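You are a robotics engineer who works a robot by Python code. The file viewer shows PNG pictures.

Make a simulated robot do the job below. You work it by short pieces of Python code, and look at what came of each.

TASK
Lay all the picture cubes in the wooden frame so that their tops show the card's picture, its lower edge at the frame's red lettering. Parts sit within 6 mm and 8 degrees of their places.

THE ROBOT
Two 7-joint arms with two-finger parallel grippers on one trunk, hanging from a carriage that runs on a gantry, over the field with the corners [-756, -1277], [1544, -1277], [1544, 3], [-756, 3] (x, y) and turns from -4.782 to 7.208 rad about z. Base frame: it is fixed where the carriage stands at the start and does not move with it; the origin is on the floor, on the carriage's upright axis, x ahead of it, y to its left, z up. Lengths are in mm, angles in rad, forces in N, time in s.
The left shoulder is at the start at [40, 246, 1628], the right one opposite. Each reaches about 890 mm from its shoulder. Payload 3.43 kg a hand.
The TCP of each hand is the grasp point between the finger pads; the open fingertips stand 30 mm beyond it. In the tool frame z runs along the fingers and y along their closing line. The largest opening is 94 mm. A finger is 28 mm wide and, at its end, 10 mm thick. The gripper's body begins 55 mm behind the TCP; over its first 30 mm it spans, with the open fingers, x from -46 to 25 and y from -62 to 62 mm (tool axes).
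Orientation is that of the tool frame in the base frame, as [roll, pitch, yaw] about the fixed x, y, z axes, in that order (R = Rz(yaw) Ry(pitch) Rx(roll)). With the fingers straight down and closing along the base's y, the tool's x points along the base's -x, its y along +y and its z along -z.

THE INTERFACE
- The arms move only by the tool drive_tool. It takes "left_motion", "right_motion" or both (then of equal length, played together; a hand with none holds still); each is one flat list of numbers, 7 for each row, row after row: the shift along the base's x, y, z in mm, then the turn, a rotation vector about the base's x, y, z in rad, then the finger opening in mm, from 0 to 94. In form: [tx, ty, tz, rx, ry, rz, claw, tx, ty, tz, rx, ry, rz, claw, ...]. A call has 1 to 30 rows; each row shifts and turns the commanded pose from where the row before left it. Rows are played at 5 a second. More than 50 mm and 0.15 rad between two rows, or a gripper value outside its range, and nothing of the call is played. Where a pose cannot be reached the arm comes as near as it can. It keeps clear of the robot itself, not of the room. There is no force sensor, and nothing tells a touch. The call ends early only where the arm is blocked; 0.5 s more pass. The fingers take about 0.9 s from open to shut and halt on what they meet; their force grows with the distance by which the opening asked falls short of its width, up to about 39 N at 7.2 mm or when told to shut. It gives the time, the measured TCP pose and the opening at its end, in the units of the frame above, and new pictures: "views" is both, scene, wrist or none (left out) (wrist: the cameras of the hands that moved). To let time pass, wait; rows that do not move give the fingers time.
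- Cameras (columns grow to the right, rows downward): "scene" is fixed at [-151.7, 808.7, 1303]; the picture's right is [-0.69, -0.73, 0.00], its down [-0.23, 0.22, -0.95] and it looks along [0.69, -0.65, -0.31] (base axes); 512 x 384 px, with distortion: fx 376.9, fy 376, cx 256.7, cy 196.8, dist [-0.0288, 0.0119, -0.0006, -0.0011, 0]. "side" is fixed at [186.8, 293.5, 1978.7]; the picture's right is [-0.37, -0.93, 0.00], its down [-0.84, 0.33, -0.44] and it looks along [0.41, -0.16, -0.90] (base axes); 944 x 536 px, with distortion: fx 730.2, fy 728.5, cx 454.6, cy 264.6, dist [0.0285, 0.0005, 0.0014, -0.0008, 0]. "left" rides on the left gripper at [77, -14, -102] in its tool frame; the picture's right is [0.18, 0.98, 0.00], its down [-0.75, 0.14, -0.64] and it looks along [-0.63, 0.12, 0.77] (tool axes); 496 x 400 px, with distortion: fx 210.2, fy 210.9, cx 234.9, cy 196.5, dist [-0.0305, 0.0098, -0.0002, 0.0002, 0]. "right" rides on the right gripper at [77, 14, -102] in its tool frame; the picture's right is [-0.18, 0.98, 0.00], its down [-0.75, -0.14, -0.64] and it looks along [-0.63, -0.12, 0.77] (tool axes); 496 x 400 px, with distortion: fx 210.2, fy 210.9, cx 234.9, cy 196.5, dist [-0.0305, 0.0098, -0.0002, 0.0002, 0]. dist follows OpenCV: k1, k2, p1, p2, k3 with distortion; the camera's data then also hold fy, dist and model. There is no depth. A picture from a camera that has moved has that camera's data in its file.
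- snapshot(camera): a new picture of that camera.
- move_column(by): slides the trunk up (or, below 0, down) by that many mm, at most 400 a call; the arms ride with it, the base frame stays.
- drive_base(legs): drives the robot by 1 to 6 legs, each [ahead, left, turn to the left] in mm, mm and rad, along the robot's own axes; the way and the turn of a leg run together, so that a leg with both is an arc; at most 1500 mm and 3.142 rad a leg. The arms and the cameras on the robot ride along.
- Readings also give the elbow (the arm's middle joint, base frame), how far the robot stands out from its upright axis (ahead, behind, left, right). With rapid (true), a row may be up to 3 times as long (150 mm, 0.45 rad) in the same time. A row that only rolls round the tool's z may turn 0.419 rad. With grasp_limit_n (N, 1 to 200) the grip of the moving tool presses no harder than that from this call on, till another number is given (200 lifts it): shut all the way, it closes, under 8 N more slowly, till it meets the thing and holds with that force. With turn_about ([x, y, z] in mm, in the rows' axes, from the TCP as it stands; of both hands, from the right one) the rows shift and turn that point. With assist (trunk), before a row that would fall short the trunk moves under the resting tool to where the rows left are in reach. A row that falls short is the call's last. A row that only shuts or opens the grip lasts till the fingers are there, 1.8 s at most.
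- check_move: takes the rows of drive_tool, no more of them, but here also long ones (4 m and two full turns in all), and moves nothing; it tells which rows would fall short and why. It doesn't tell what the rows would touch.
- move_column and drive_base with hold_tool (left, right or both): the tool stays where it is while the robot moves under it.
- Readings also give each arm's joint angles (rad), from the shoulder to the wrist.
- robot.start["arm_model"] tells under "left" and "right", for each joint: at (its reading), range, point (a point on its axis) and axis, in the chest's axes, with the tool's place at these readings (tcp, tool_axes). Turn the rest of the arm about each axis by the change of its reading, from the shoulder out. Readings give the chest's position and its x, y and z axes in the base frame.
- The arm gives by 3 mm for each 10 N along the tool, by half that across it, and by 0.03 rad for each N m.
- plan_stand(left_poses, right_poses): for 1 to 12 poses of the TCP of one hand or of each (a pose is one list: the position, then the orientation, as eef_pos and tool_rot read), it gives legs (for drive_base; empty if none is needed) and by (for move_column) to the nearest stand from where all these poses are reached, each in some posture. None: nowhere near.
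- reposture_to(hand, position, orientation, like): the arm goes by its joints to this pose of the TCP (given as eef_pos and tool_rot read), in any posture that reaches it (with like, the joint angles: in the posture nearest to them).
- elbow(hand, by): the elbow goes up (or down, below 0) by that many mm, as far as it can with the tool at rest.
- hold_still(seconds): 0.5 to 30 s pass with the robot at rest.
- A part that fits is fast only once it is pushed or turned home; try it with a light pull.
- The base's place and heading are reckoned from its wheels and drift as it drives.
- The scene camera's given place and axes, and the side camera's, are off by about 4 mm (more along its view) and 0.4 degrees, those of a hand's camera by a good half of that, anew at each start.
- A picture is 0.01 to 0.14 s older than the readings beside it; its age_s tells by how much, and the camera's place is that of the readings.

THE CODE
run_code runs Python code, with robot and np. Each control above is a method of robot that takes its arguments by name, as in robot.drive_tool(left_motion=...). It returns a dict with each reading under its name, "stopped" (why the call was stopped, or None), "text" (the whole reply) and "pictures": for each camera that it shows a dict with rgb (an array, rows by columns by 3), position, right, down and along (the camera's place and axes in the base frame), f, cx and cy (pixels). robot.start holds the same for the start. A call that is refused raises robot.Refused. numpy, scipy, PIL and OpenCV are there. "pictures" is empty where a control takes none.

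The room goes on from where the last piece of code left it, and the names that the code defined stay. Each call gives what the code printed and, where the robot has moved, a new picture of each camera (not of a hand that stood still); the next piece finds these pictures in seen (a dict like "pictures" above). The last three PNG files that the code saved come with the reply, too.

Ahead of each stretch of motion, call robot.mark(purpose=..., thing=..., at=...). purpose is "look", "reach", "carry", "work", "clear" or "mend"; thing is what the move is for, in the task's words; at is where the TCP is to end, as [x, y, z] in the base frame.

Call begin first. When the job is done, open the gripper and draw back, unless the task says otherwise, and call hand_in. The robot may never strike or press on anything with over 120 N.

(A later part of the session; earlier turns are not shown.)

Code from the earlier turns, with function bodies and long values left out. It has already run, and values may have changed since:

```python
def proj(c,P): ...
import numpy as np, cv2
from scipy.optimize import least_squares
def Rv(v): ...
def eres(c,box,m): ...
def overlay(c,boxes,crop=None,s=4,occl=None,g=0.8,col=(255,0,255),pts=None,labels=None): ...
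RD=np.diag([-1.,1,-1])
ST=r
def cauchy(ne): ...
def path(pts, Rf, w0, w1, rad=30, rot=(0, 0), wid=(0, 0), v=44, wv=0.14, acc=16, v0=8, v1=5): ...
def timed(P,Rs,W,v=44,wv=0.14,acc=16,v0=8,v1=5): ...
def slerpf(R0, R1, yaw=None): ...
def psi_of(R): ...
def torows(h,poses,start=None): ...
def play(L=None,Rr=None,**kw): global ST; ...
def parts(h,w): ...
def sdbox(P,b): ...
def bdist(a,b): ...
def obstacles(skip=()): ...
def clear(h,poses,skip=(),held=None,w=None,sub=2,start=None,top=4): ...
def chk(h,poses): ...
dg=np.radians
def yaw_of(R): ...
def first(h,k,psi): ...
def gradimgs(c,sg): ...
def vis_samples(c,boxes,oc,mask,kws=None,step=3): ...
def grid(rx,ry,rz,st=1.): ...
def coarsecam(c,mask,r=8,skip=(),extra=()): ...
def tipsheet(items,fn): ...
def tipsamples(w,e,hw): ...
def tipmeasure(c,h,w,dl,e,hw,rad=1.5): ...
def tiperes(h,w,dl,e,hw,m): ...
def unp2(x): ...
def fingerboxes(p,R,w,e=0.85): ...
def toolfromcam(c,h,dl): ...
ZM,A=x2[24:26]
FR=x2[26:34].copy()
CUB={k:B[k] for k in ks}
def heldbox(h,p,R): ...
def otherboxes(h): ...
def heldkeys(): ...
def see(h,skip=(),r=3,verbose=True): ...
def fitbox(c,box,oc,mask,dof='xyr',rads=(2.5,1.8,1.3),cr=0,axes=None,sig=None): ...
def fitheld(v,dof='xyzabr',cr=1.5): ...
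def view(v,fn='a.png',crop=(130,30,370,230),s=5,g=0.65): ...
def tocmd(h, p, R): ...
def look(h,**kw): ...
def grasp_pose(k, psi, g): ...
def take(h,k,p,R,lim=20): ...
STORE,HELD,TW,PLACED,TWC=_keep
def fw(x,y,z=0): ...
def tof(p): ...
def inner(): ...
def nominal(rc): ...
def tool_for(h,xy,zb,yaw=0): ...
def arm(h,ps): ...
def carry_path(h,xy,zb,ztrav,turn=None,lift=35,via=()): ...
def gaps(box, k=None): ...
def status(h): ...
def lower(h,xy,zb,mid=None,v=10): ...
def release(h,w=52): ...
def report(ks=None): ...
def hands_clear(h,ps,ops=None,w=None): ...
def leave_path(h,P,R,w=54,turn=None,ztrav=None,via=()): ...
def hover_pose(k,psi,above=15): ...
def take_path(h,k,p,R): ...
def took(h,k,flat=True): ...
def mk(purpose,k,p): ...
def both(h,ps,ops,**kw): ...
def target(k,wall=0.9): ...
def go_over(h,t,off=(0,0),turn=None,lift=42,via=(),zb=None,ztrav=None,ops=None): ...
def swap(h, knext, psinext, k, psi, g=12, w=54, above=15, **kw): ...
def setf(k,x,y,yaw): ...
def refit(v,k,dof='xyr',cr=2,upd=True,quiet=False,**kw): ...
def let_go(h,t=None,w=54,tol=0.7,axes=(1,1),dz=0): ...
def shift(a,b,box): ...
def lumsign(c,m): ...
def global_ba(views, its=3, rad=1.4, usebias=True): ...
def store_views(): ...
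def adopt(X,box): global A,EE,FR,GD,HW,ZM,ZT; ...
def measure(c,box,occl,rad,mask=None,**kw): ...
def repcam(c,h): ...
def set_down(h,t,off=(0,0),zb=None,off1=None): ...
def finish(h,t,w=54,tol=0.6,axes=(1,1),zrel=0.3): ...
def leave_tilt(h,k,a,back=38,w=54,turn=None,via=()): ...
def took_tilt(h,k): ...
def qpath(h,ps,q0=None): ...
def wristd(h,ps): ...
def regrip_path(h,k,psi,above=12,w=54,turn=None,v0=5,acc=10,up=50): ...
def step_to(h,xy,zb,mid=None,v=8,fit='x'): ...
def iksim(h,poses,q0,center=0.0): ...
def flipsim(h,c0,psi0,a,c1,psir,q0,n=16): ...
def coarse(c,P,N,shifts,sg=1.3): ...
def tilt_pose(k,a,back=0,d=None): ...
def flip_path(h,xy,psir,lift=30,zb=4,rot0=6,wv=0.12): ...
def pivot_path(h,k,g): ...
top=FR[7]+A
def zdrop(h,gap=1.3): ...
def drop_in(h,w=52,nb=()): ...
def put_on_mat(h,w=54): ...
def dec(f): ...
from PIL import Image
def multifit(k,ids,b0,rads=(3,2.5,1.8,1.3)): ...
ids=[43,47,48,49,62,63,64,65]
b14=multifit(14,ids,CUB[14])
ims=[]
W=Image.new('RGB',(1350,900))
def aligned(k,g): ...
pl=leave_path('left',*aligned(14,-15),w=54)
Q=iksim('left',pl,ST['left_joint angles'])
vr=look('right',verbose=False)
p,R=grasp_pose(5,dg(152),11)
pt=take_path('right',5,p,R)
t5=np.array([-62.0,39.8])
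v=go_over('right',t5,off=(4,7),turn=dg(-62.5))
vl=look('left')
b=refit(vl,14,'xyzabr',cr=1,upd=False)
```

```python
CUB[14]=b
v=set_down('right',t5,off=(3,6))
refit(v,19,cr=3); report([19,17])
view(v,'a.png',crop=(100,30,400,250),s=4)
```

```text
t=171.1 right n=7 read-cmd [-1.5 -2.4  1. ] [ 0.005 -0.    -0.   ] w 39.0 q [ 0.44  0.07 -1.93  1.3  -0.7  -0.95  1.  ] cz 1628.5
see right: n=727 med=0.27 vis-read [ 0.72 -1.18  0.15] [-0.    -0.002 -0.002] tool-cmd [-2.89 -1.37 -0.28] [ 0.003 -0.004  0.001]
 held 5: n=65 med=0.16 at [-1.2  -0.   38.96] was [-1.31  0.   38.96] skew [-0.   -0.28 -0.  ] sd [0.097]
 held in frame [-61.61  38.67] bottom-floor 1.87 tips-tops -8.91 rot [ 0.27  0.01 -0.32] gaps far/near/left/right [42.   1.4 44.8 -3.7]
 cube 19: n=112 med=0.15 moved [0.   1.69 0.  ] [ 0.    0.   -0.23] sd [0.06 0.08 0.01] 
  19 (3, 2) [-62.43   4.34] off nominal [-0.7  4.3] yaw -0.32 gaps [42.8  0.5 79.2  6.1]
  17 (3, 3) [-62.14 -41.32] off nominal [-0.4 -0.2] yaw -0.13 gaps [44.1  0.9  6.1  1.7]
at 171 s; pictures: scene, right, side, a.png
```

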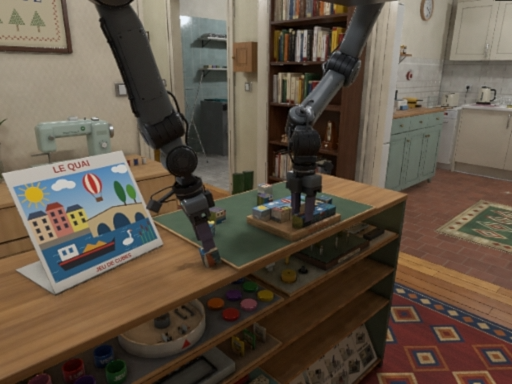

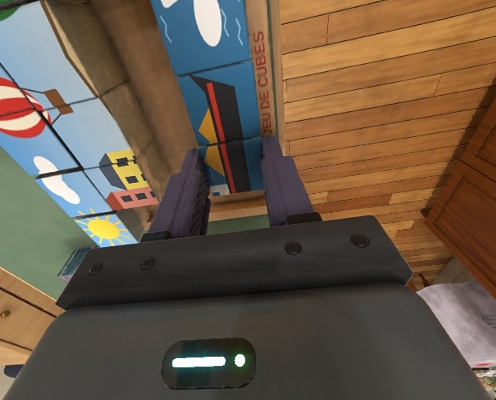

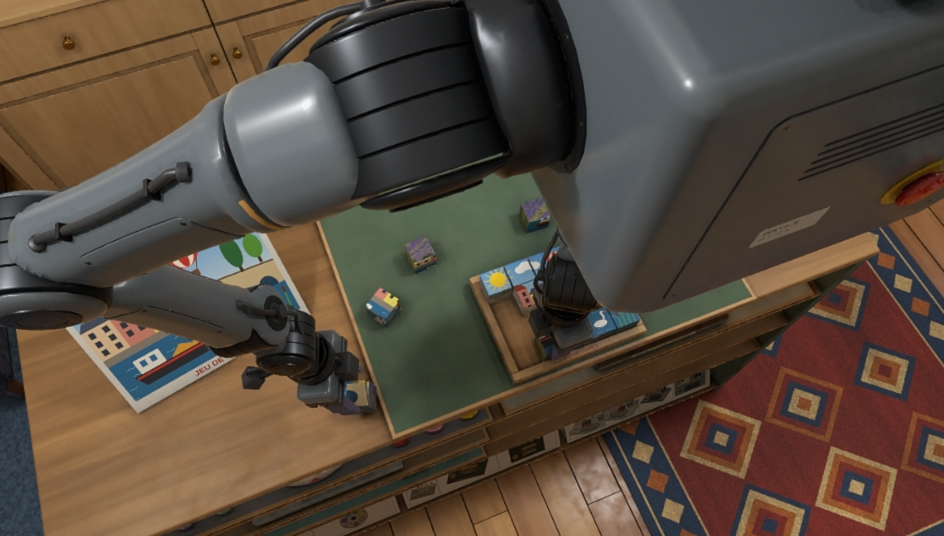

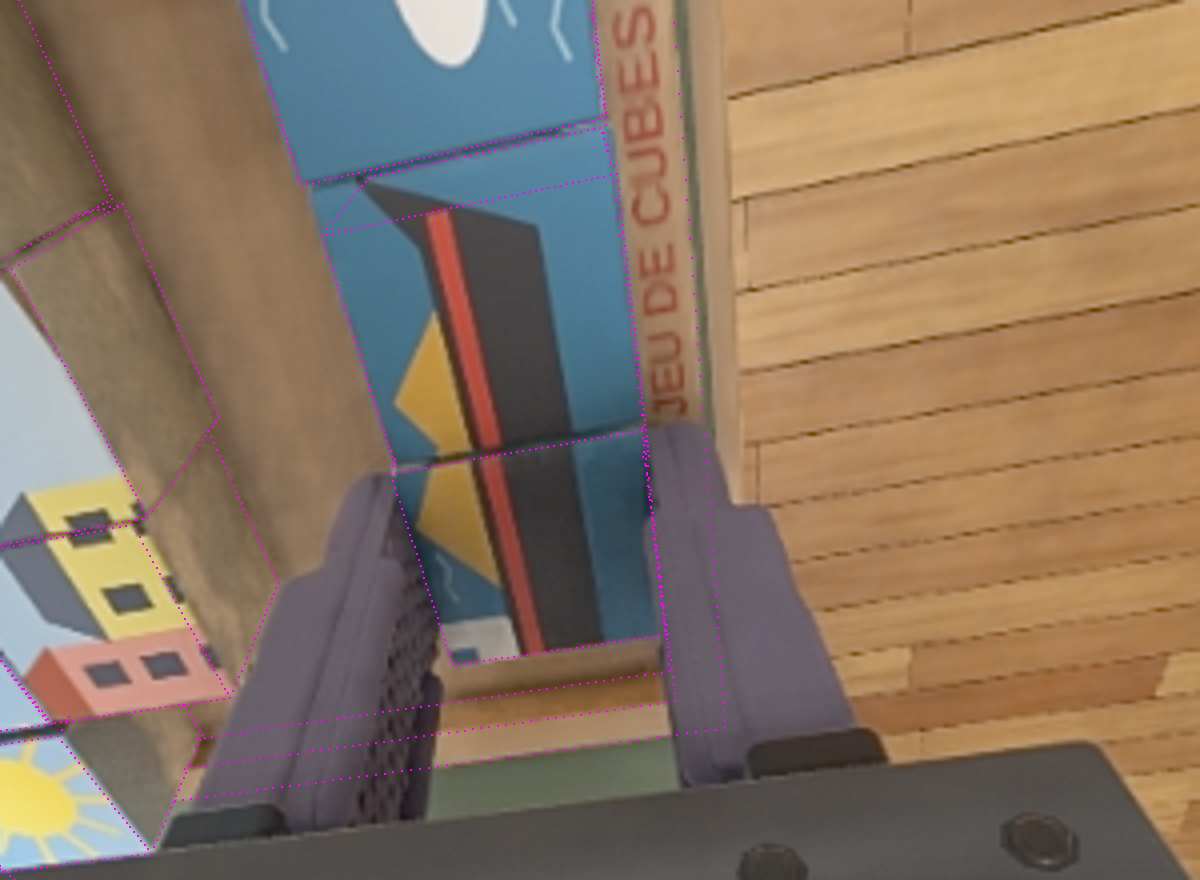

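```python
setf(19,-62.4,-1.0,0); refit(v,19,cr=0,rads=(1.8,1.3)); refit(v,17,cr=0,rads=(1.5,1.2)); report([19,17])
v=finish('right',np.array([-62.0,39.2]),tol=1.0)
refit(v,19,cr=0,rads=(1.5,1.2)); report([5,19])
view(v,'a.png',crop=(100,30,400,250),s=4)
```

```text
cube 19: n=119 med=0.15 moved [-0.06 -0.06  0.  ] [ 0.    0.   -0.26] sd [0.06 0.06 0.01] 
 cube 17: n=122 med=0.11 moved [ 0.17 -0.29  0.  ] [ 0.  0. -0.] sd [0.05 0.05 0.  ] 
  19 (3, 2) [-62.46  -1.06] off nominal [-0.7 -1.1] yaw -0.26 gaps [42.9  0.5 84.6  1. ]
  17 (3, 3) [-61.97 -41.61] off nominal [-0.3 -0.5] yaw -0.13 gaps [44.   1.1  1.   1.4]
 finish [ 0.   0.  -1.6] 1
t=171.4 right n=1 read-cmd [-2.7 -2.2 -0.1] [ 0.003 -0.    -0.   ] w 39.0 q [ 0.44  0.06 -1.93  1.29 -0.7  -0.95  0.99] cz 1628.5
 held in frame [-61.45  38.59] bottom-floor 0.49 tips-tops -10.35 rot [ 0.22  0.1  -0.36] gaps far/near/left/right [41.8  1.5 44.9 -0.1]
t=172.2 right n=1 read-cmd [-2.8 -2.2 -0.1] [ 0.005 -0.    -0.   ] w 54.2 q [ 0.44  0.06 -1.93  1.29 -0.7  -0.95  0.99] cz 1628.5
see right: n=792 med=0.24 vis-read [-0.8  -0.74 -0.48] [-0.    -0.002 -0.003] tool-cmd [-2.76 -1.38 -0.13] [ 0.003 -0.003  0.001]
 cube 5: n=113 med=0.26 moved [-0.34  0.34  0.  ] [0.  0.  0.1] sd [0.11 0.13 0.01] 
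  5 (3, 1) [-61.79  38.94] off nominal [-0.1 -2.2] yaw -0.26 gaps [42.2  1.2 44.6  0.4]
 cube 19: n=147 med=0.18 moved [ 0.09 -0.05  0.  ] [0.   0.   0.08] sd [0.06 0.05 0.  ] 
  5 (3, 1) [-61.79  38.94] off nominal [-0.1 -2.2] yaw -0.26 gaps [42.2  1.2 44.6  0.5]
  19 (3, 2) [-62.37  -1.11] off nominal [-0.7 -1.1] yaw -0.18 gaps [42.8  0.6  0.5  1. ]
at 172 s; pictures: scene, right, side, a.png
```

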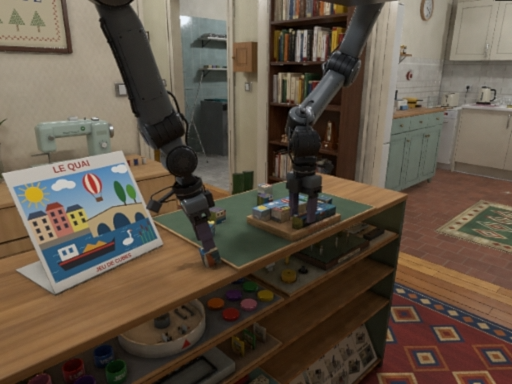

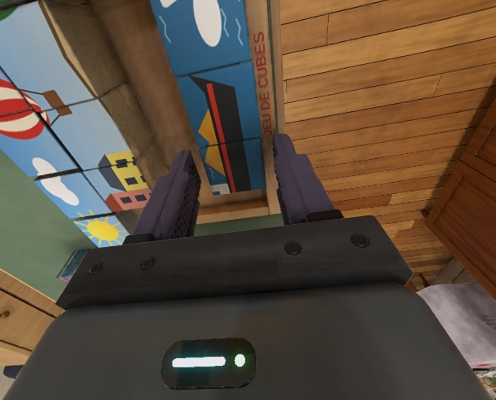

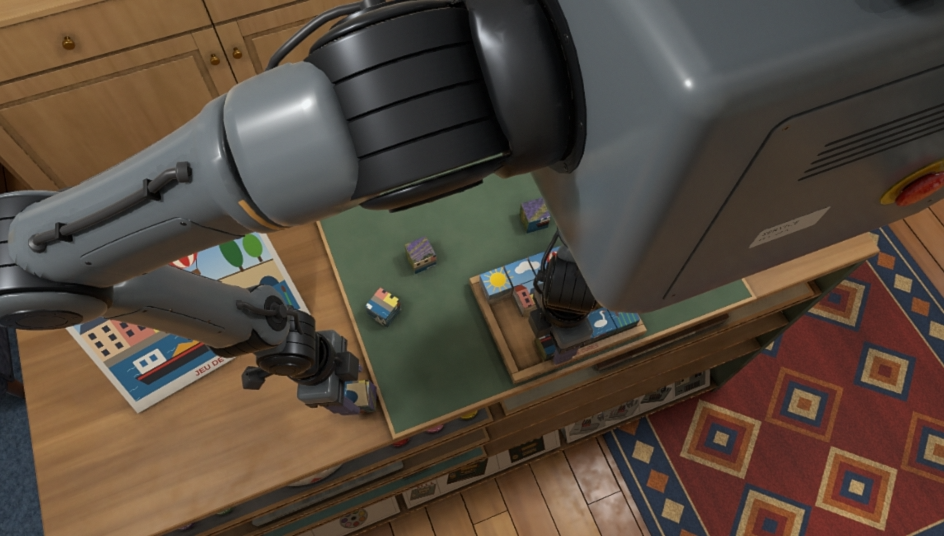

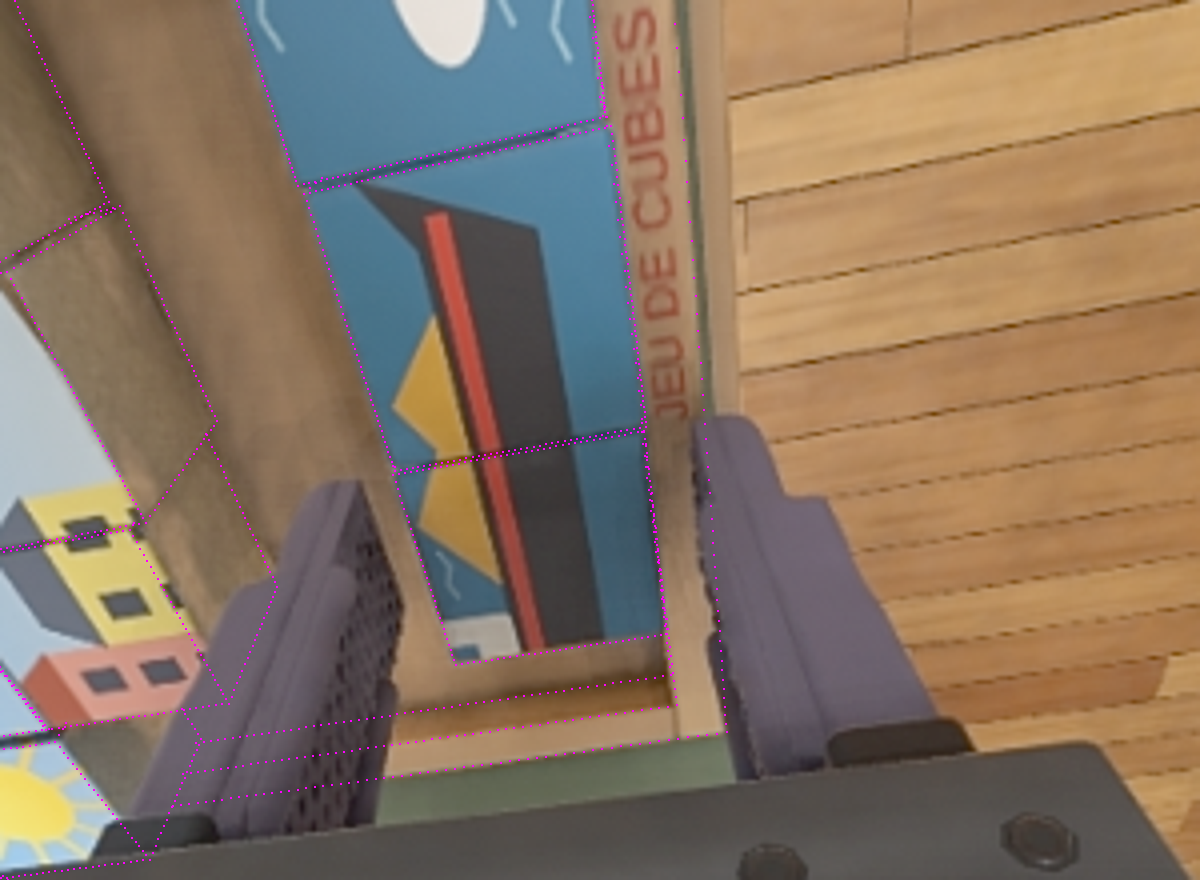

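```python
vl=look('left',verbose=False); refit(vl,14,'xyzabr',cr=0); print(CUB[14][1].round(3))
vr=look('right',verbose=False)
pl=leave_path('right',*hover_pose(4,-4),w=54)
print(iksim('right',pl,ST['right_joint angles'])[-1].round(2))
p,R=aligned(14,10.5); pt=take_path('left',14,p,R)
print(hands_clear('left',pt,pl))
```

```text
cube 14: n=140 med=0.14 moved [0.02 0.04 0.09] [ 0.07 -0.06  0.02] sd [0.15 0.33 0.45 0.01 0.01 0.01] 
[[-0.34   0.938  0.071]
 [-0.915 -0.348  0.204]
 [ 0.217  0.004  0.976]]
 leave n 16 turn -94 clear [(4.3, ('tip', 5), 0), (7.4, ('tip', 19), 0), (8.5, ('fing', 5), 0), (10.5, ('fing', 19), 0)] every row is in reach
[ 0.47  0.26 -1.04  0.97 -0.84 -0.81  1.72  0.  ]
 take clear [(5.8, ('tip', 14), 1), (5.9, ('fing', 14), 2), (28.0, ('tip', 'mat'), 2)]
(99,)
at 172 s; pictures: scene, side
```

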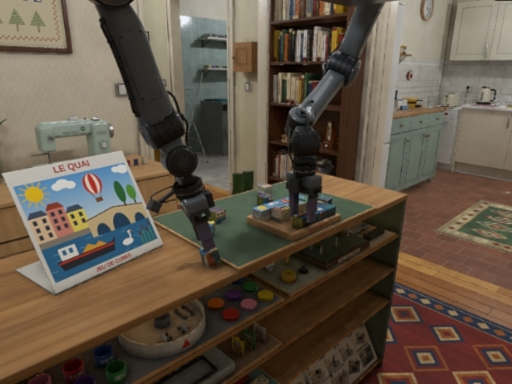

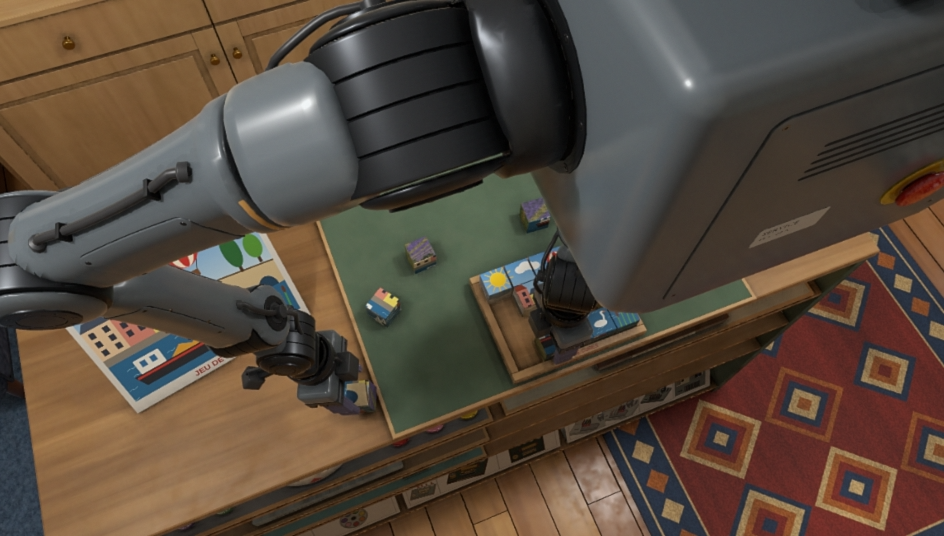

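```python
mk('reach',14,p); both('left',pt,pl,grasp_limit_n=20)
assert 37.5<ST['left_width']<41
v=took('left',14); H0=HELD['left']; fitheld(v,'xzb',cr=1); view(v,'a.png',crop=(130,60,370,240),s=5)
```

```text
hands (99,)
t=175.9 left n=16 read-cmd [ 0.4 -0.8 -0.4] [0.002 0.002 0.001] w 39.1 q [ 0.51  0.99 -2.02  1.48 -0.15 -0.2  -0.04] cz 1628.7
t=175.9 right n=16 read-cmd [-0.8 -2.1 -1.7] [ 0.    -0.001  0.002] w 54.2 q [ 0.47  0.27 -1.03  0.98 -0.84 -0.82  1.71] cz 1628.7
see left: n=109 med=0.22 vis-read [-0.04  0.08  0.57] [0.    0.    0.001] tool-cmd [-0.15 -0.21  0.07] [ 0.002 -0.     0.002]
 cube was at [-1.03  1.46 40.43] skew [-0.09 -0.26  0.3 ]
 held 14: n=107 med=0.48 at [-0.79  0.   40.43] was [-1.03  0.   40.43] skew [-0.   -0.26 -0.  ] sd [0.125]
 held 14: n=107 med=0.15 at [-0.43  0.   39.28] was [-0.79  0.   40.43] skew [-0.    0.64 -0.  ] sd [0.177 0.369 0.004]
at 176 s; pictures: scene, right, left, side, a.png
```

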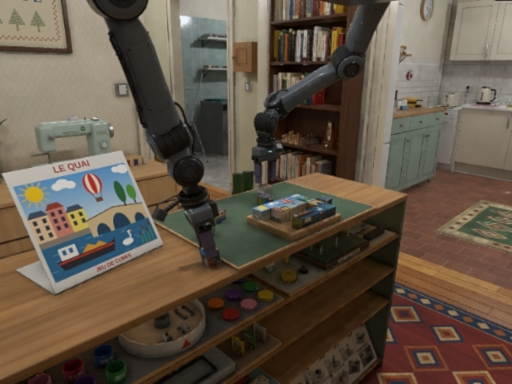

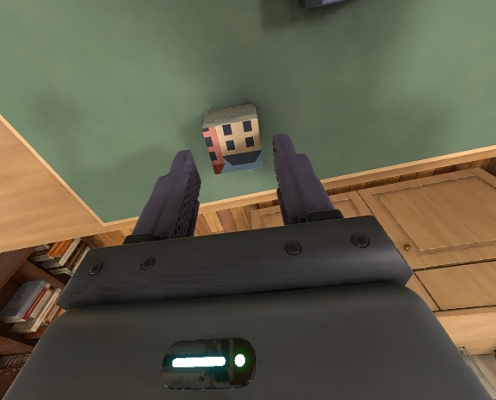

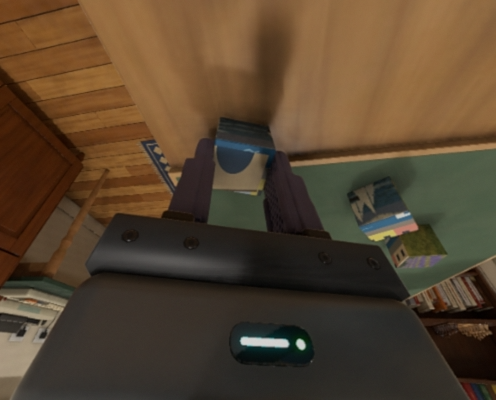

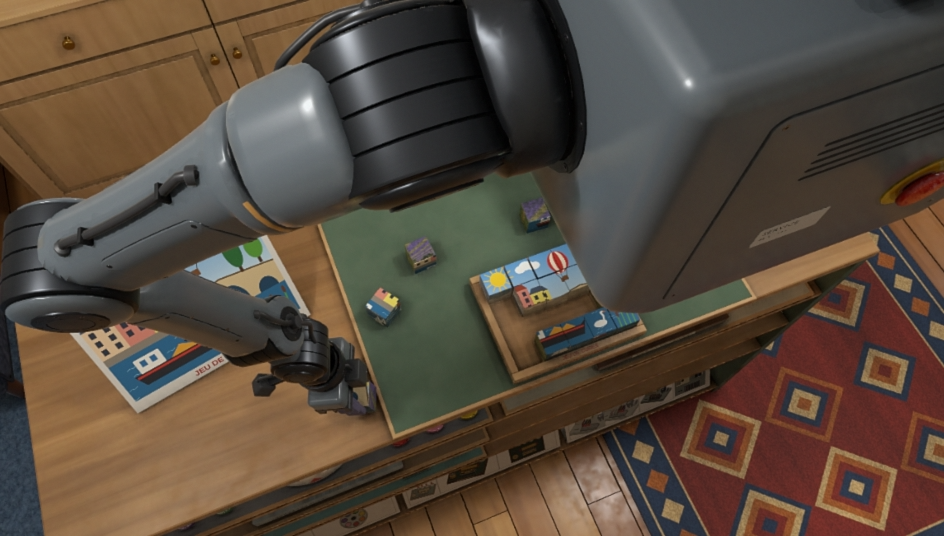

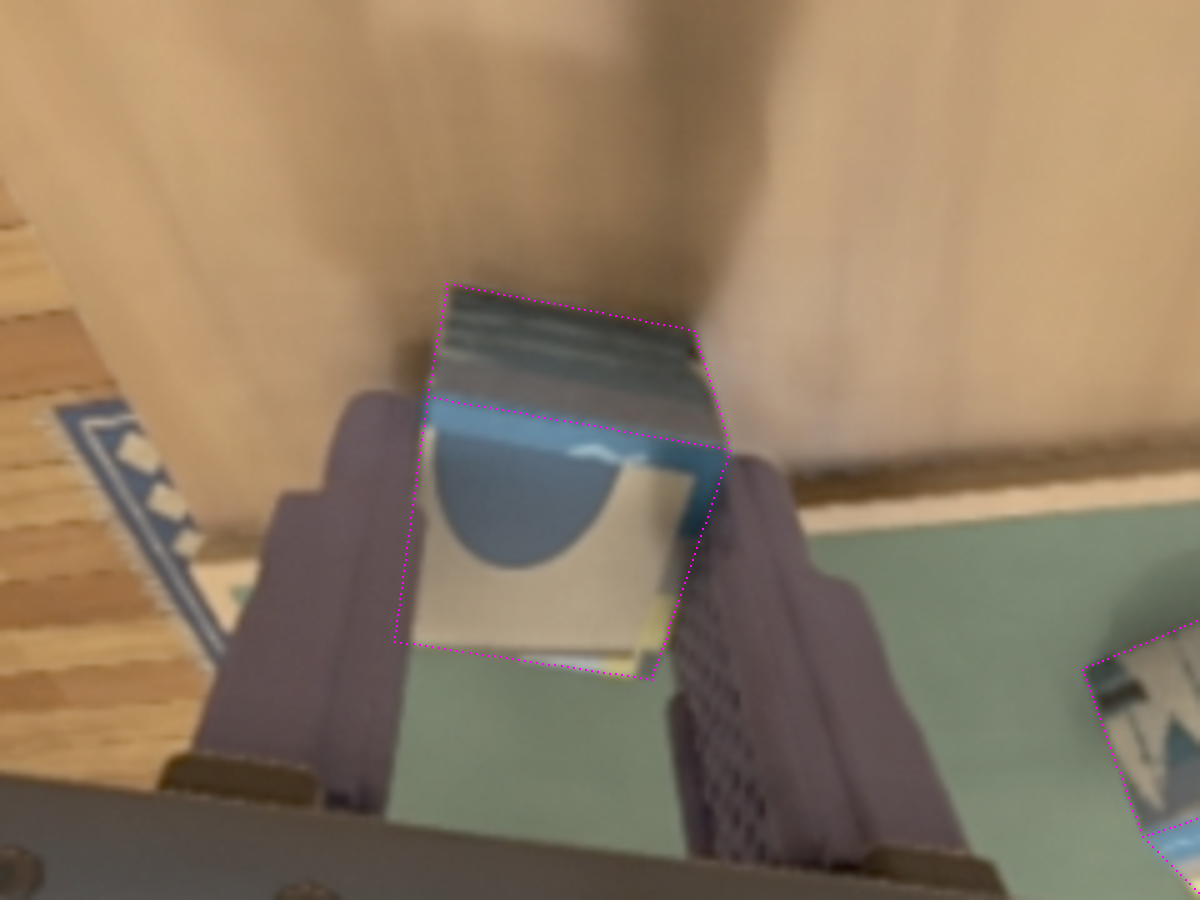

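```python
t14=np.array([-21.2,2.0])
v=go_over('left',t14,off=(0,0),turn=dg(110.5),lift=30,zb=top+4.5)
fitheld(v,'xzb',cr=1); status('left')
for k in (18,19,5,3,12): refit(v,k,cr=0,rads=(1.5,1.2),quiet=True)
report([18,19,5,3,12]); status('left')
view(v,'a.png',crop=(100,30,400,250),s=4)
```

```text
carry n 18 turn 110 clear [(4.7, ('held', 5), 17), (4.7, ('held', 18), 17), (4.8, ('held', 19), 17), (6.4, ('held', 12), 17)] every row is in reach
 hands (99,)
t=180.0 left n=18 read-cmd [ 0.9 -1.1 -0.5] [ 0.004 -0.003  0.001] w 39.1 q [ 0.04  0.32 -1.34  1.58 -0.3  -1.26  1.64] cz 1628.5
see left: n=840 med=0.23 vis-read [ 0.34  1.01 -0.46] [ 0.001 -0.     0.003] tool-cmd [ 0.96 -0.46 -0.81] [ 0.004 -0.004 -0.   ]
 held 14: n=106 med=0.17 at [-0.34  0.   39.28] was [-0.43  0.   39.28] skew [-0.    0.64 -0.  ] sd [0.087]
 held in frame [-19.92   1.9 ] bottom-floor 43.06 tips-tops 32.24 rot [ 0.22 -0.39 -0.11] gaps far/near/left/right [ 0.3  2.2 81.6 45.2]
 held 14: n=107 med=0.16 at [-0.55  0.   39.8 ] was [-0.34  0.   39.28] skew [-0.    0.63 -0.  ] sd [0.187 0.38  0.005]
 held in frame [-19.7   1.9] bottom-floor 42.54 tips-tops 32.24 rot [ 0.22 -0.4  -0.11] gaps far/near/left/right [ 0.   2.4 81.6 45.2]
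 cube 19: n=116 med=0.15 moved [0.05 0.58 0.  ] [ 0.    0.   -0.03] sd [0.07 0.11 0.01] 
 cube 5: n=116 med=0.23 moved [-0.07 -0.41  0.  ] [0.   0.   0.05] sd [0.08 0.16 0.01] 
  18 (1, 2) [20.   -0.27] off nominal [-0.6 -0.3] yaw -0.11 gaps [ 2.9 42.3  0.5  0.7]
  19 (3, 2) [-62.32  -0.53] off nominal [-0.6 -0.5] yaw -0.21 gaps [42.8  0.7 -0.5  1.5]
  5 (3, 1) [-61.86  38.52] off nominal [-0.1 -2.6] yaw -0.21 gaps [42.3  1.1 45.1 -0.5]
  3 (1, 1) [23.43 39.82] off nominal [ 2.9 -1.3] yaw -0.35 gaps [-0.6 45.7  3.2  0.5]
  12 (1, 3) [ 21.61 -40.59] off nominal [1.  0.6] yaw 0.44 gaps [ 1.2 44.   0.7  2. ]
 held in frame [-19.7   1.9] bottom-floor 42.54 tips-tops 32.24 rot [ 0.22 -0.4  -0.11] gaps far/near/left/right [ 0.   2.5 81.6 45.2]
at 180 s; pictures: scene, left, side, a.png
```

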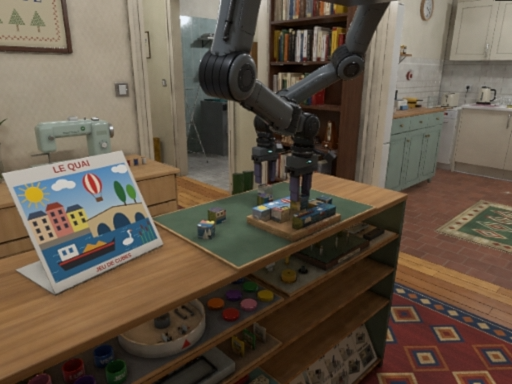

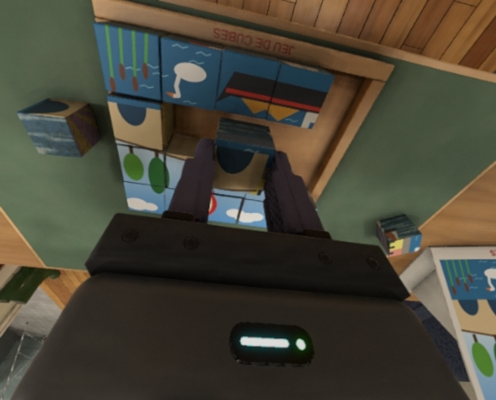

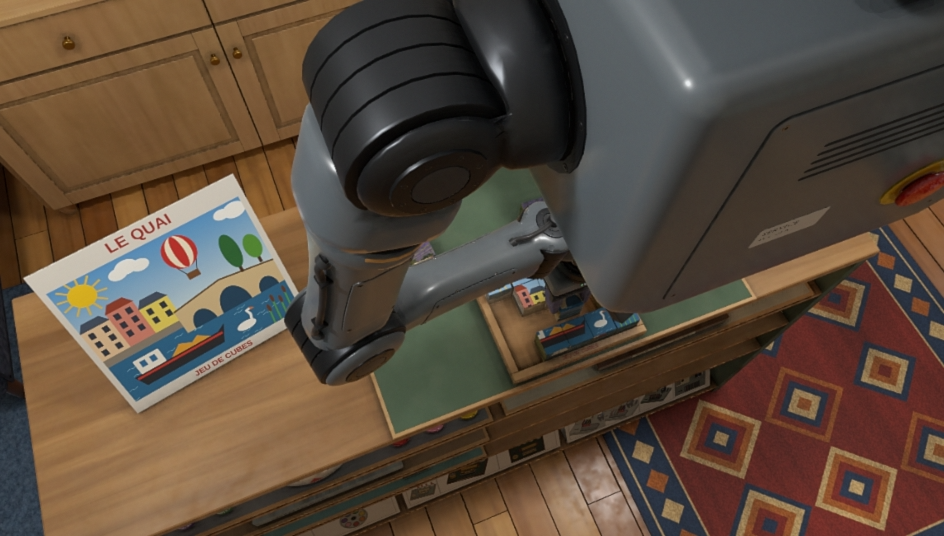

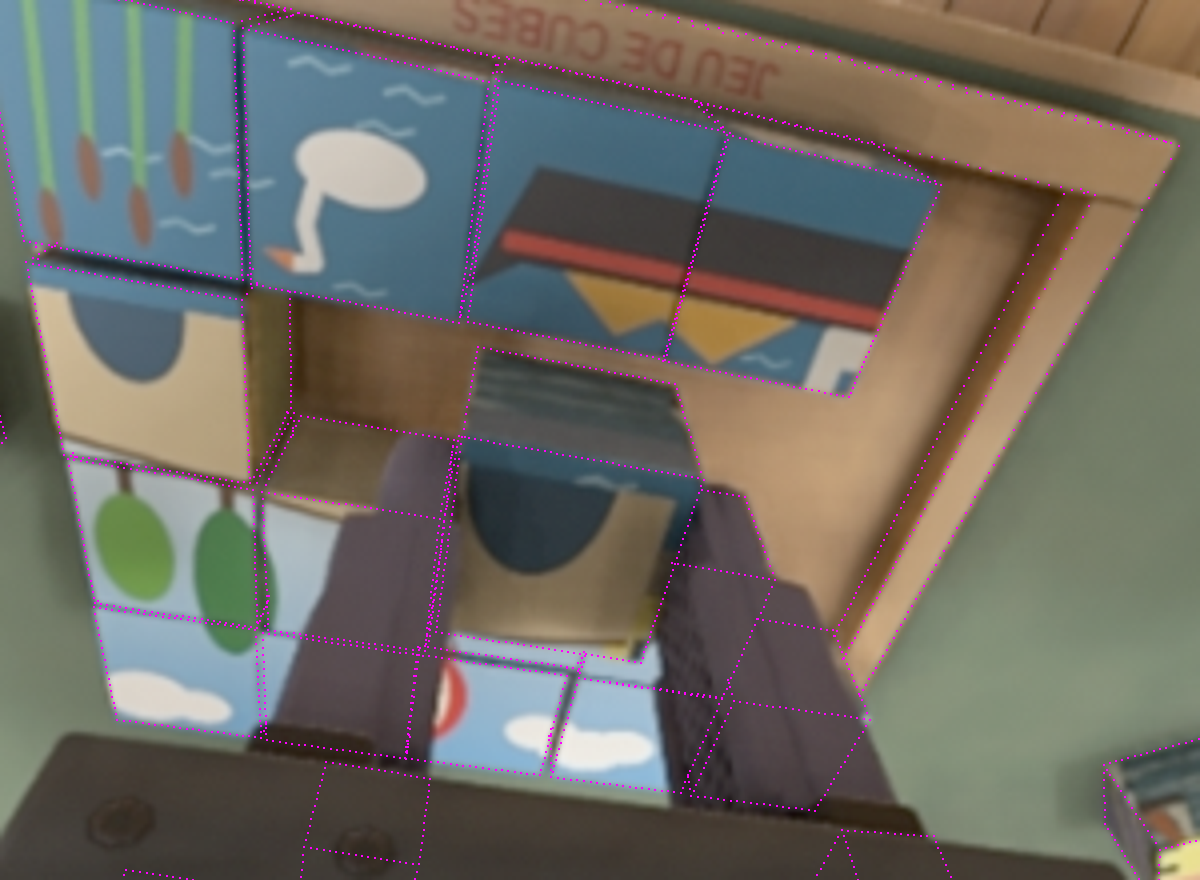

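```python
k,hp,hR=HELD['left']; HELD['left']=(k,np.array([-0.45,0,39.55]),hR)
v=step_to('left',(-21.1,1.8),top+1.0)
```

```text
t=180.5 left n=1 read-cmd [ 0.3 -1.7  0.1] [ 0.    -0.004 -0.004] w 39.1 q [ 0.04  0.32 -1.34  1.57 -0.31 -1.24  1.64] cz 1628.5
see left: n=820 med=0.24 vis-read [ 0.05  1.3  -1.06] [ 0.001 -0.001  0.001] tool-cmd [ 0.76 -0.77 -0.6 ] [ 0.001 -0.005 -0.002]
 held 14: n=107 med=0.17 at [-0.44 -0.   39.55] was [-0.45  0.   39.55] skew [-0.    0.63 -0.  ] sd [0.083]
 held in frame [-21.3    1.37] bottom-floor 40.64 tips-tops 30.22 rot [-0.17 -0.01 -0.1 ] gaps far/near/left/right [ 1.8  1.  82.2 44.6]
at 181 s; pictures: scene, side
```

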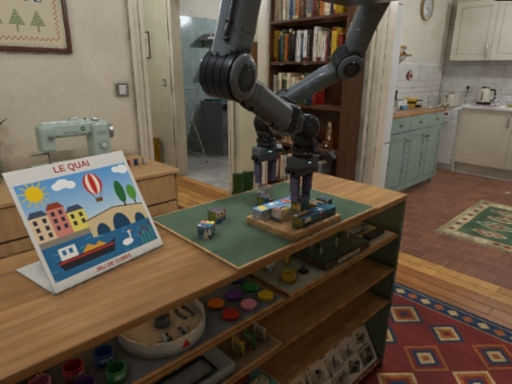

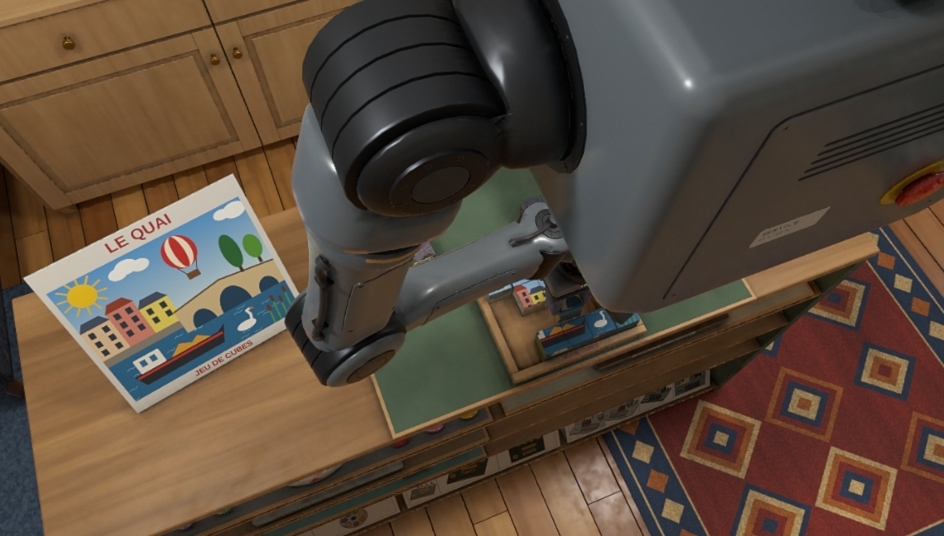

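```python
v=step_to('left',(-20.9,1.9),FR[7]+1.0,v=11)
for k in (19,5,18): refit(v,k,cr=0,rads=(1.5,1.2),quiet=True,upd=False)
view(v,'a.png',crop=(100,30,400,250),s=4)
```

```text
t=182.0 left n=6 read-cmd [ 2.3 -0.9 -0.2] [-0.003 -0.004 -0.005] w 39.1 q [ 0.06  0.28 -1.38  1.41 -0.25 -1.13  1.62] cz 1628.5
see left: n=849 med=0.27 vis-read [-0.16 -0.03 -1.15] [-0.001 -0.    -0.   ] tool-cmd [ 1.15  0.29 -0.61] [-0.002 -0.006 -0.004]
 held 14: n=62 med=0.13 at [-0.22 -0.   39.55] was [-0.44 -0.   39.55] skew [-0.    0.63 -0.  ] sd [0.083]
 held in frame [-20.68   2.86] bottom-floor 0.99 tips-tops -9.44 rot [-0.14 -0.06 -0.11] gaps far/near/left/right [ 1.1  1.6 80.7 46.1]
 cube 19: n=117 med=0.11 moved [-0.12  0.02  0.  ] [ 0.    0.   -0.01] sd [0.05 0.09 0.01] 
 cube 5: n=141 med=0.19 moved [ 0.   -0.06  0.  ] [0.   0.   0.28] sd [0.06 0.1  0.01]
at 182 s; pictures: scene, left, side, a.png
```

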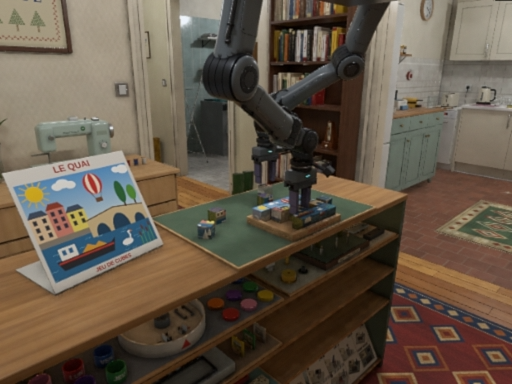

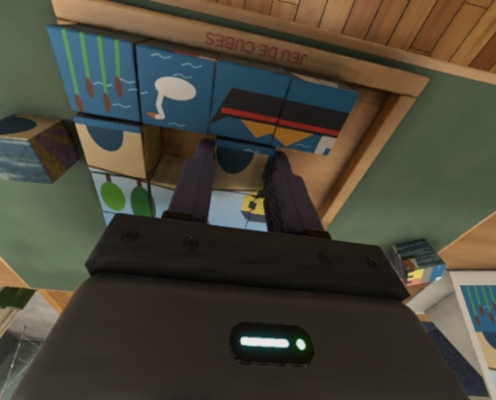

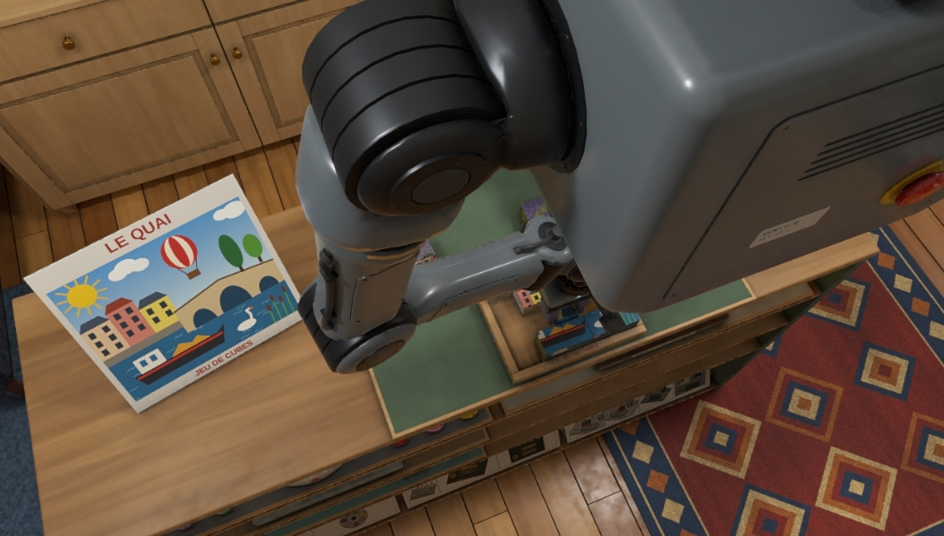

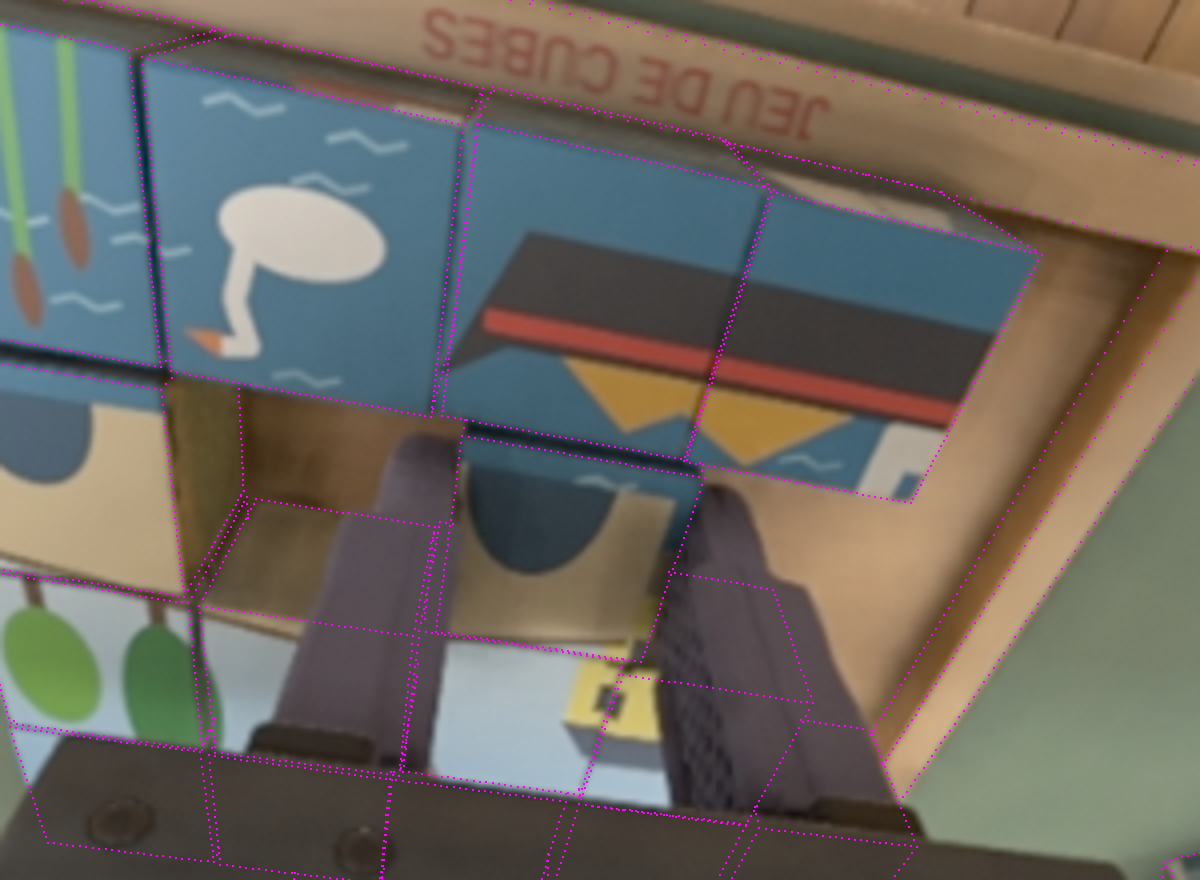

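```python
v=finish('left',np.array([-20.8,2.6]),w=52,tol=1.0)
print(np.degrees(yaw_of(CUB[9][1])))
v=swap('left',9,-55,4,-4,g=7.5)
view(v,'a.png',crop=(130,60,370,240),s=5)
```

```text
finish [ 0.   0.  -0.7] 1
t=182.4 left n=1 read-cmd [ 1.7  0.5 -1. ] [-0.003 -0.004 -0.006] w 39.1 q [ 0.06  0.28 -1.38  1.41 -0.25 -1.13  1.62] cz 1628.5
 held in frame [-20.73   2.91] bottom-floor 0.14 tips-tops -10.28 rot [-0.15 -0.02 -0.11] gaps far/near/left/right [ 1.2  1.6 80.7 46.2]
t=183.1 left n=1 read-cmd [ 1.8  0.2 -1. ] [-0.003 -0.004 -0.005] w 52.0 q [ 0.06  0.28 -1.38  1.41 -0.25 -1.13  1.62] cz 1628.5
see left: n=861 med=0.26 vis-read [-0.14  2.23 -0.48] [-0.    -0.001  0.001] tool-cmd [ 1.24  0.06 -0.8 ] [-0.002 -0.005 -0.004]
 cube 14: n=106 med=0.20 moved [0.3  0.09 0.  ] [ 0.   0.  -0.1] sd [0.09 0.13 0.01] 
  14 (2, 2) [-20.43   3.  ] off nominal [0.1 3. ] yaw -0.21 gaps [ 0.9  1.9 80.6 46.3]
-54.74102906075367
 cube 4: n=149 med=0.20 moved [-0.15  0.05  0.  ] [ 0.    0.   -0.17] sd [0.11 0.09 0.01] 
 leave n 11 turn -54 clear [(5.7, ('tip', 5), 0), (5.9, ('tip', 14), 0), (5.9, ('tip', 17), 0), (7.1, ('tip', 19), 0)] every row is in reach
 take clear [(5.2, ('tip', 4), 1), (6.4, ('fing', 4), 2), (33.1, ('tip', 'mat'), 2)]
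 hands (99,)
t=186.1 left n=11 read-cmd [1.5 0.5 0.3] [-0.005 -0.003 -0.003] w 53.6 q [ 0.31  0.81 -1.33  1.54 -0.64 -0.7   0.88] cz 1628.3
t=186.1 right n=11 read-cmd [-1.4 -1.5 -1.7] [-0.007 -0.001  0.001] w 39.3 q [ 0.47  0.23 -1.06  0.88 -0.76 -0.78  1.66] cz 1628.3
see right: n=12 med=0.10 vis-read [-0.24  0.   -0.02] [0. 0. 0.] tool-cmd [-1.72 -0.7  -2.93] [-0.008 -0.002  0.005]
 cube was at [-0.56 -0.85 40.51] skew [-0.51  0.06 -0.  ]
 held 4: n=113 med=0.23 at [ 0.18 -0.   40.51] was [-0.56  0.   40.51] skew [0.   0.06 0.  ] sd [0.092]
at 186 s; pictures: scene, right, left, side, a.png
```

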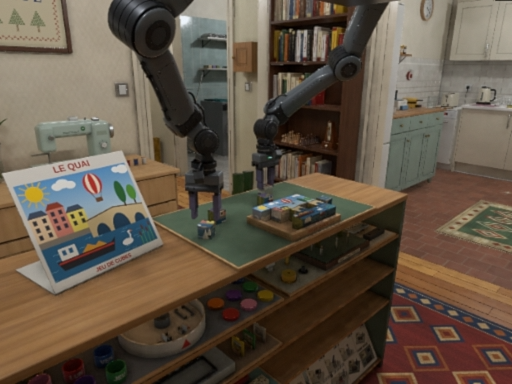

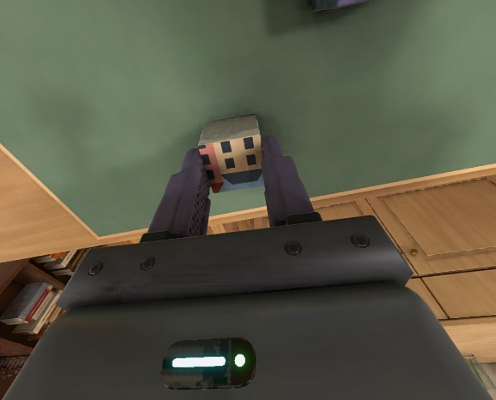

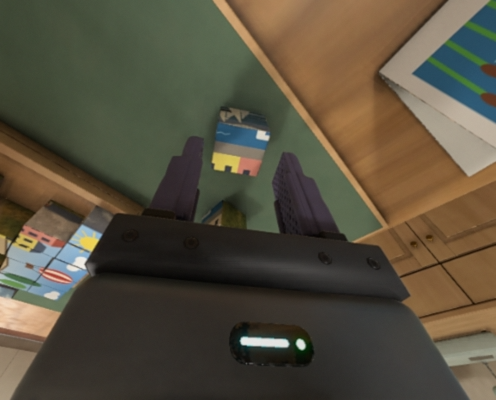

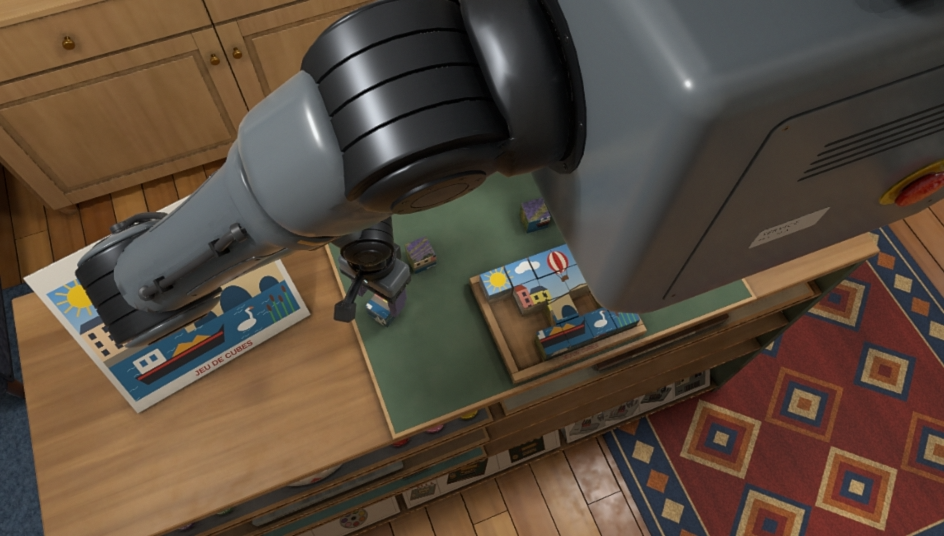

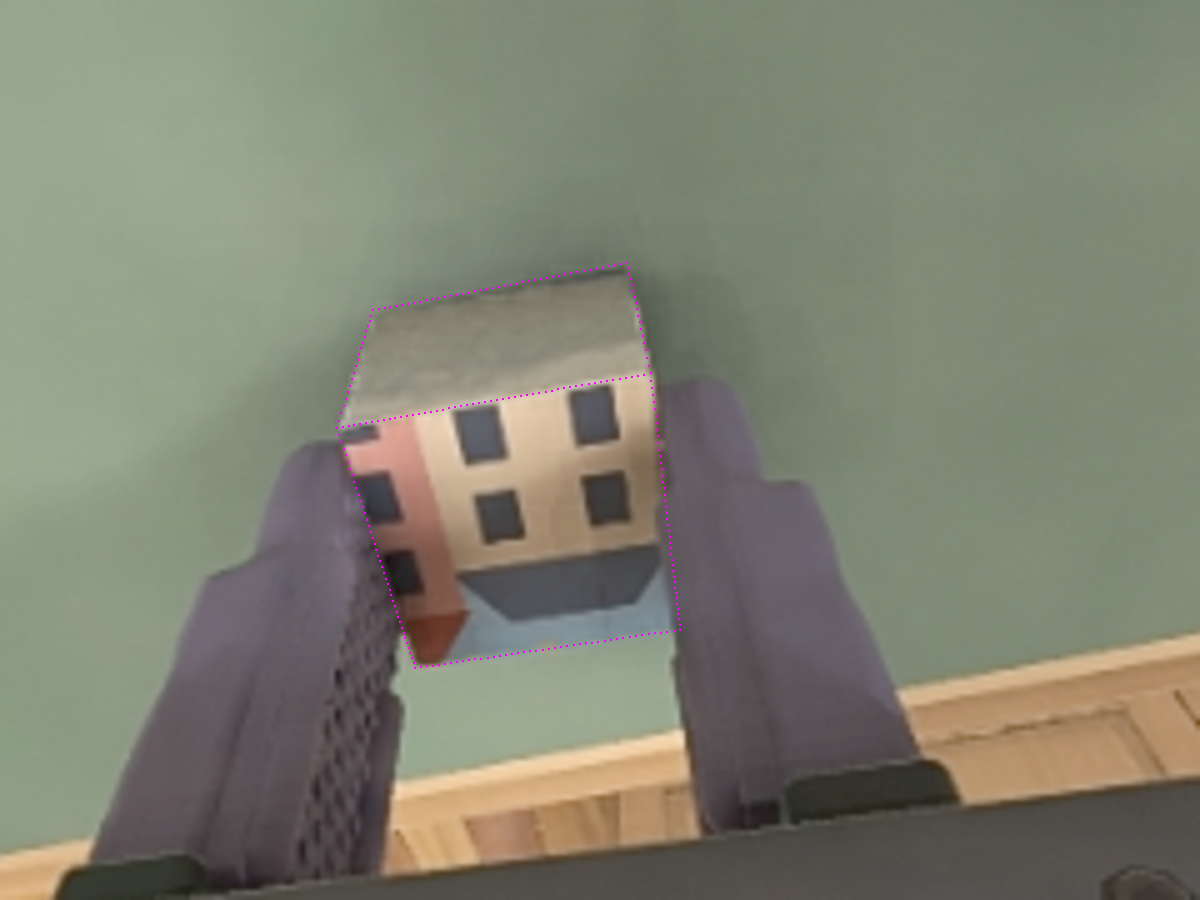

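```python
H0=HELD['right']; fitheld(v,'xz',cr=1); k,hp,hR=HELD['right']; HELD['right']=(k,(hp+H0[1])/2,hR)
t4=np.array([22.6,81.2])
v=go_over('right',t4,off=(-4,3),turn=dg(4))
fitheld(v,'xz',cr=1)
for k in (3,11,5,14,13): refit(v,k,cr=0,rads=(1.5,1.2),quiet=True)
report([3,11,5,14]); status('right')
view(v,'a.png',crop=(100,30,400,250),s=4)
```

```text
held 4: n=114 med=0.17 at [-0.15  0.   41.2 ] was [ 0.18 -0.   40.51] skew [0.   0.06 0.  ] sd [0.18 0.34]
 carry n 11 turn 4 clear [(8.5, ('held', 11), 10), (9.9, ('held', 3), 10), (10.3, ('held', 13), 10), (17.9, ('held', 1), 7)] every row is in reach
 hands (35, 'body', 'wrist', 10)
t=188.7 right n=11 read-cmd [-2.7 -1.8 -1. ] [-0.002 -0.003  0.002] w 39.3 q [ 0.23  0.07 -1.38  1.31 -0.72 -1.2   2.06] cz 1628.1
see right: n=829 med=0.31 vis-read [ 0.41 -0.23  0.12] [-0.001 -0.001 -0.001] tool-cmd [-2.3  -2.14 -1.19] [-0.002 -0.006  0.002]
 held 4: n=110 med=0.32 at [-0.19 -0.   40.86] was [ 0.02 -0.   40.86] skew [0.   0.06 0.  ] sd [0.099]
 held in frame [18.36 82.98] bottom-floor 46.17 tips-tops 37.08 rot [ 0.31 -0.17 -0.14] gaps far/near/left/right [ 4.9 81.3  0.5  3.5]
 held 4: n=115 med=0.24 at [-0.65 -0.   41.75] was [-0.19 -0.   40.86] skew [0.   0.06 0.  ] sd [0.212 0.362]
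 cube 5: n=138 med=0.14 moved [0.11 0.21 0.  ] [ 0.    0.   -0.12] sd [0.08 0.06 0.01] 
 cube 14: n=142 med=0.11 moved [ 0.25 -0.04  0.  ] [ 0.    0.   -0.07] sd [0.08 0.08 0.01] 
  3 (1, 1) [23.43 39.82] off nominal [ 2.9 -1.3] yaw -0.35 gaps [-0.6  4.   3.2  0.5]
  11 (0, 0) [62.97 82.68] off nominal [1.3 0.4] yaw 0.43 gaps [ -0.  125.9   0.8   3.2]
  5 (3, 1) [-61.76  38.73] off nominal [-0.  -2.4] yaw -0.33 gaps [ 1.9  1.2 44.8 -0.4]
  14 (2, 2) [-20.18   2.96] off nominal [0.4 3. ] yaw -0.28 gaps [ 0.6  1.9 80.6 46.2]
 held in frame [18.82 82.99] bottom-floor 45.29 tips-tops 37.08 rot [ 0.31 -0.17 -0.14] gaps far/near/left/right [ 4.5 81.8  0.5  3.5]
at 189 s; pictures: scene, right, side, a.png
```

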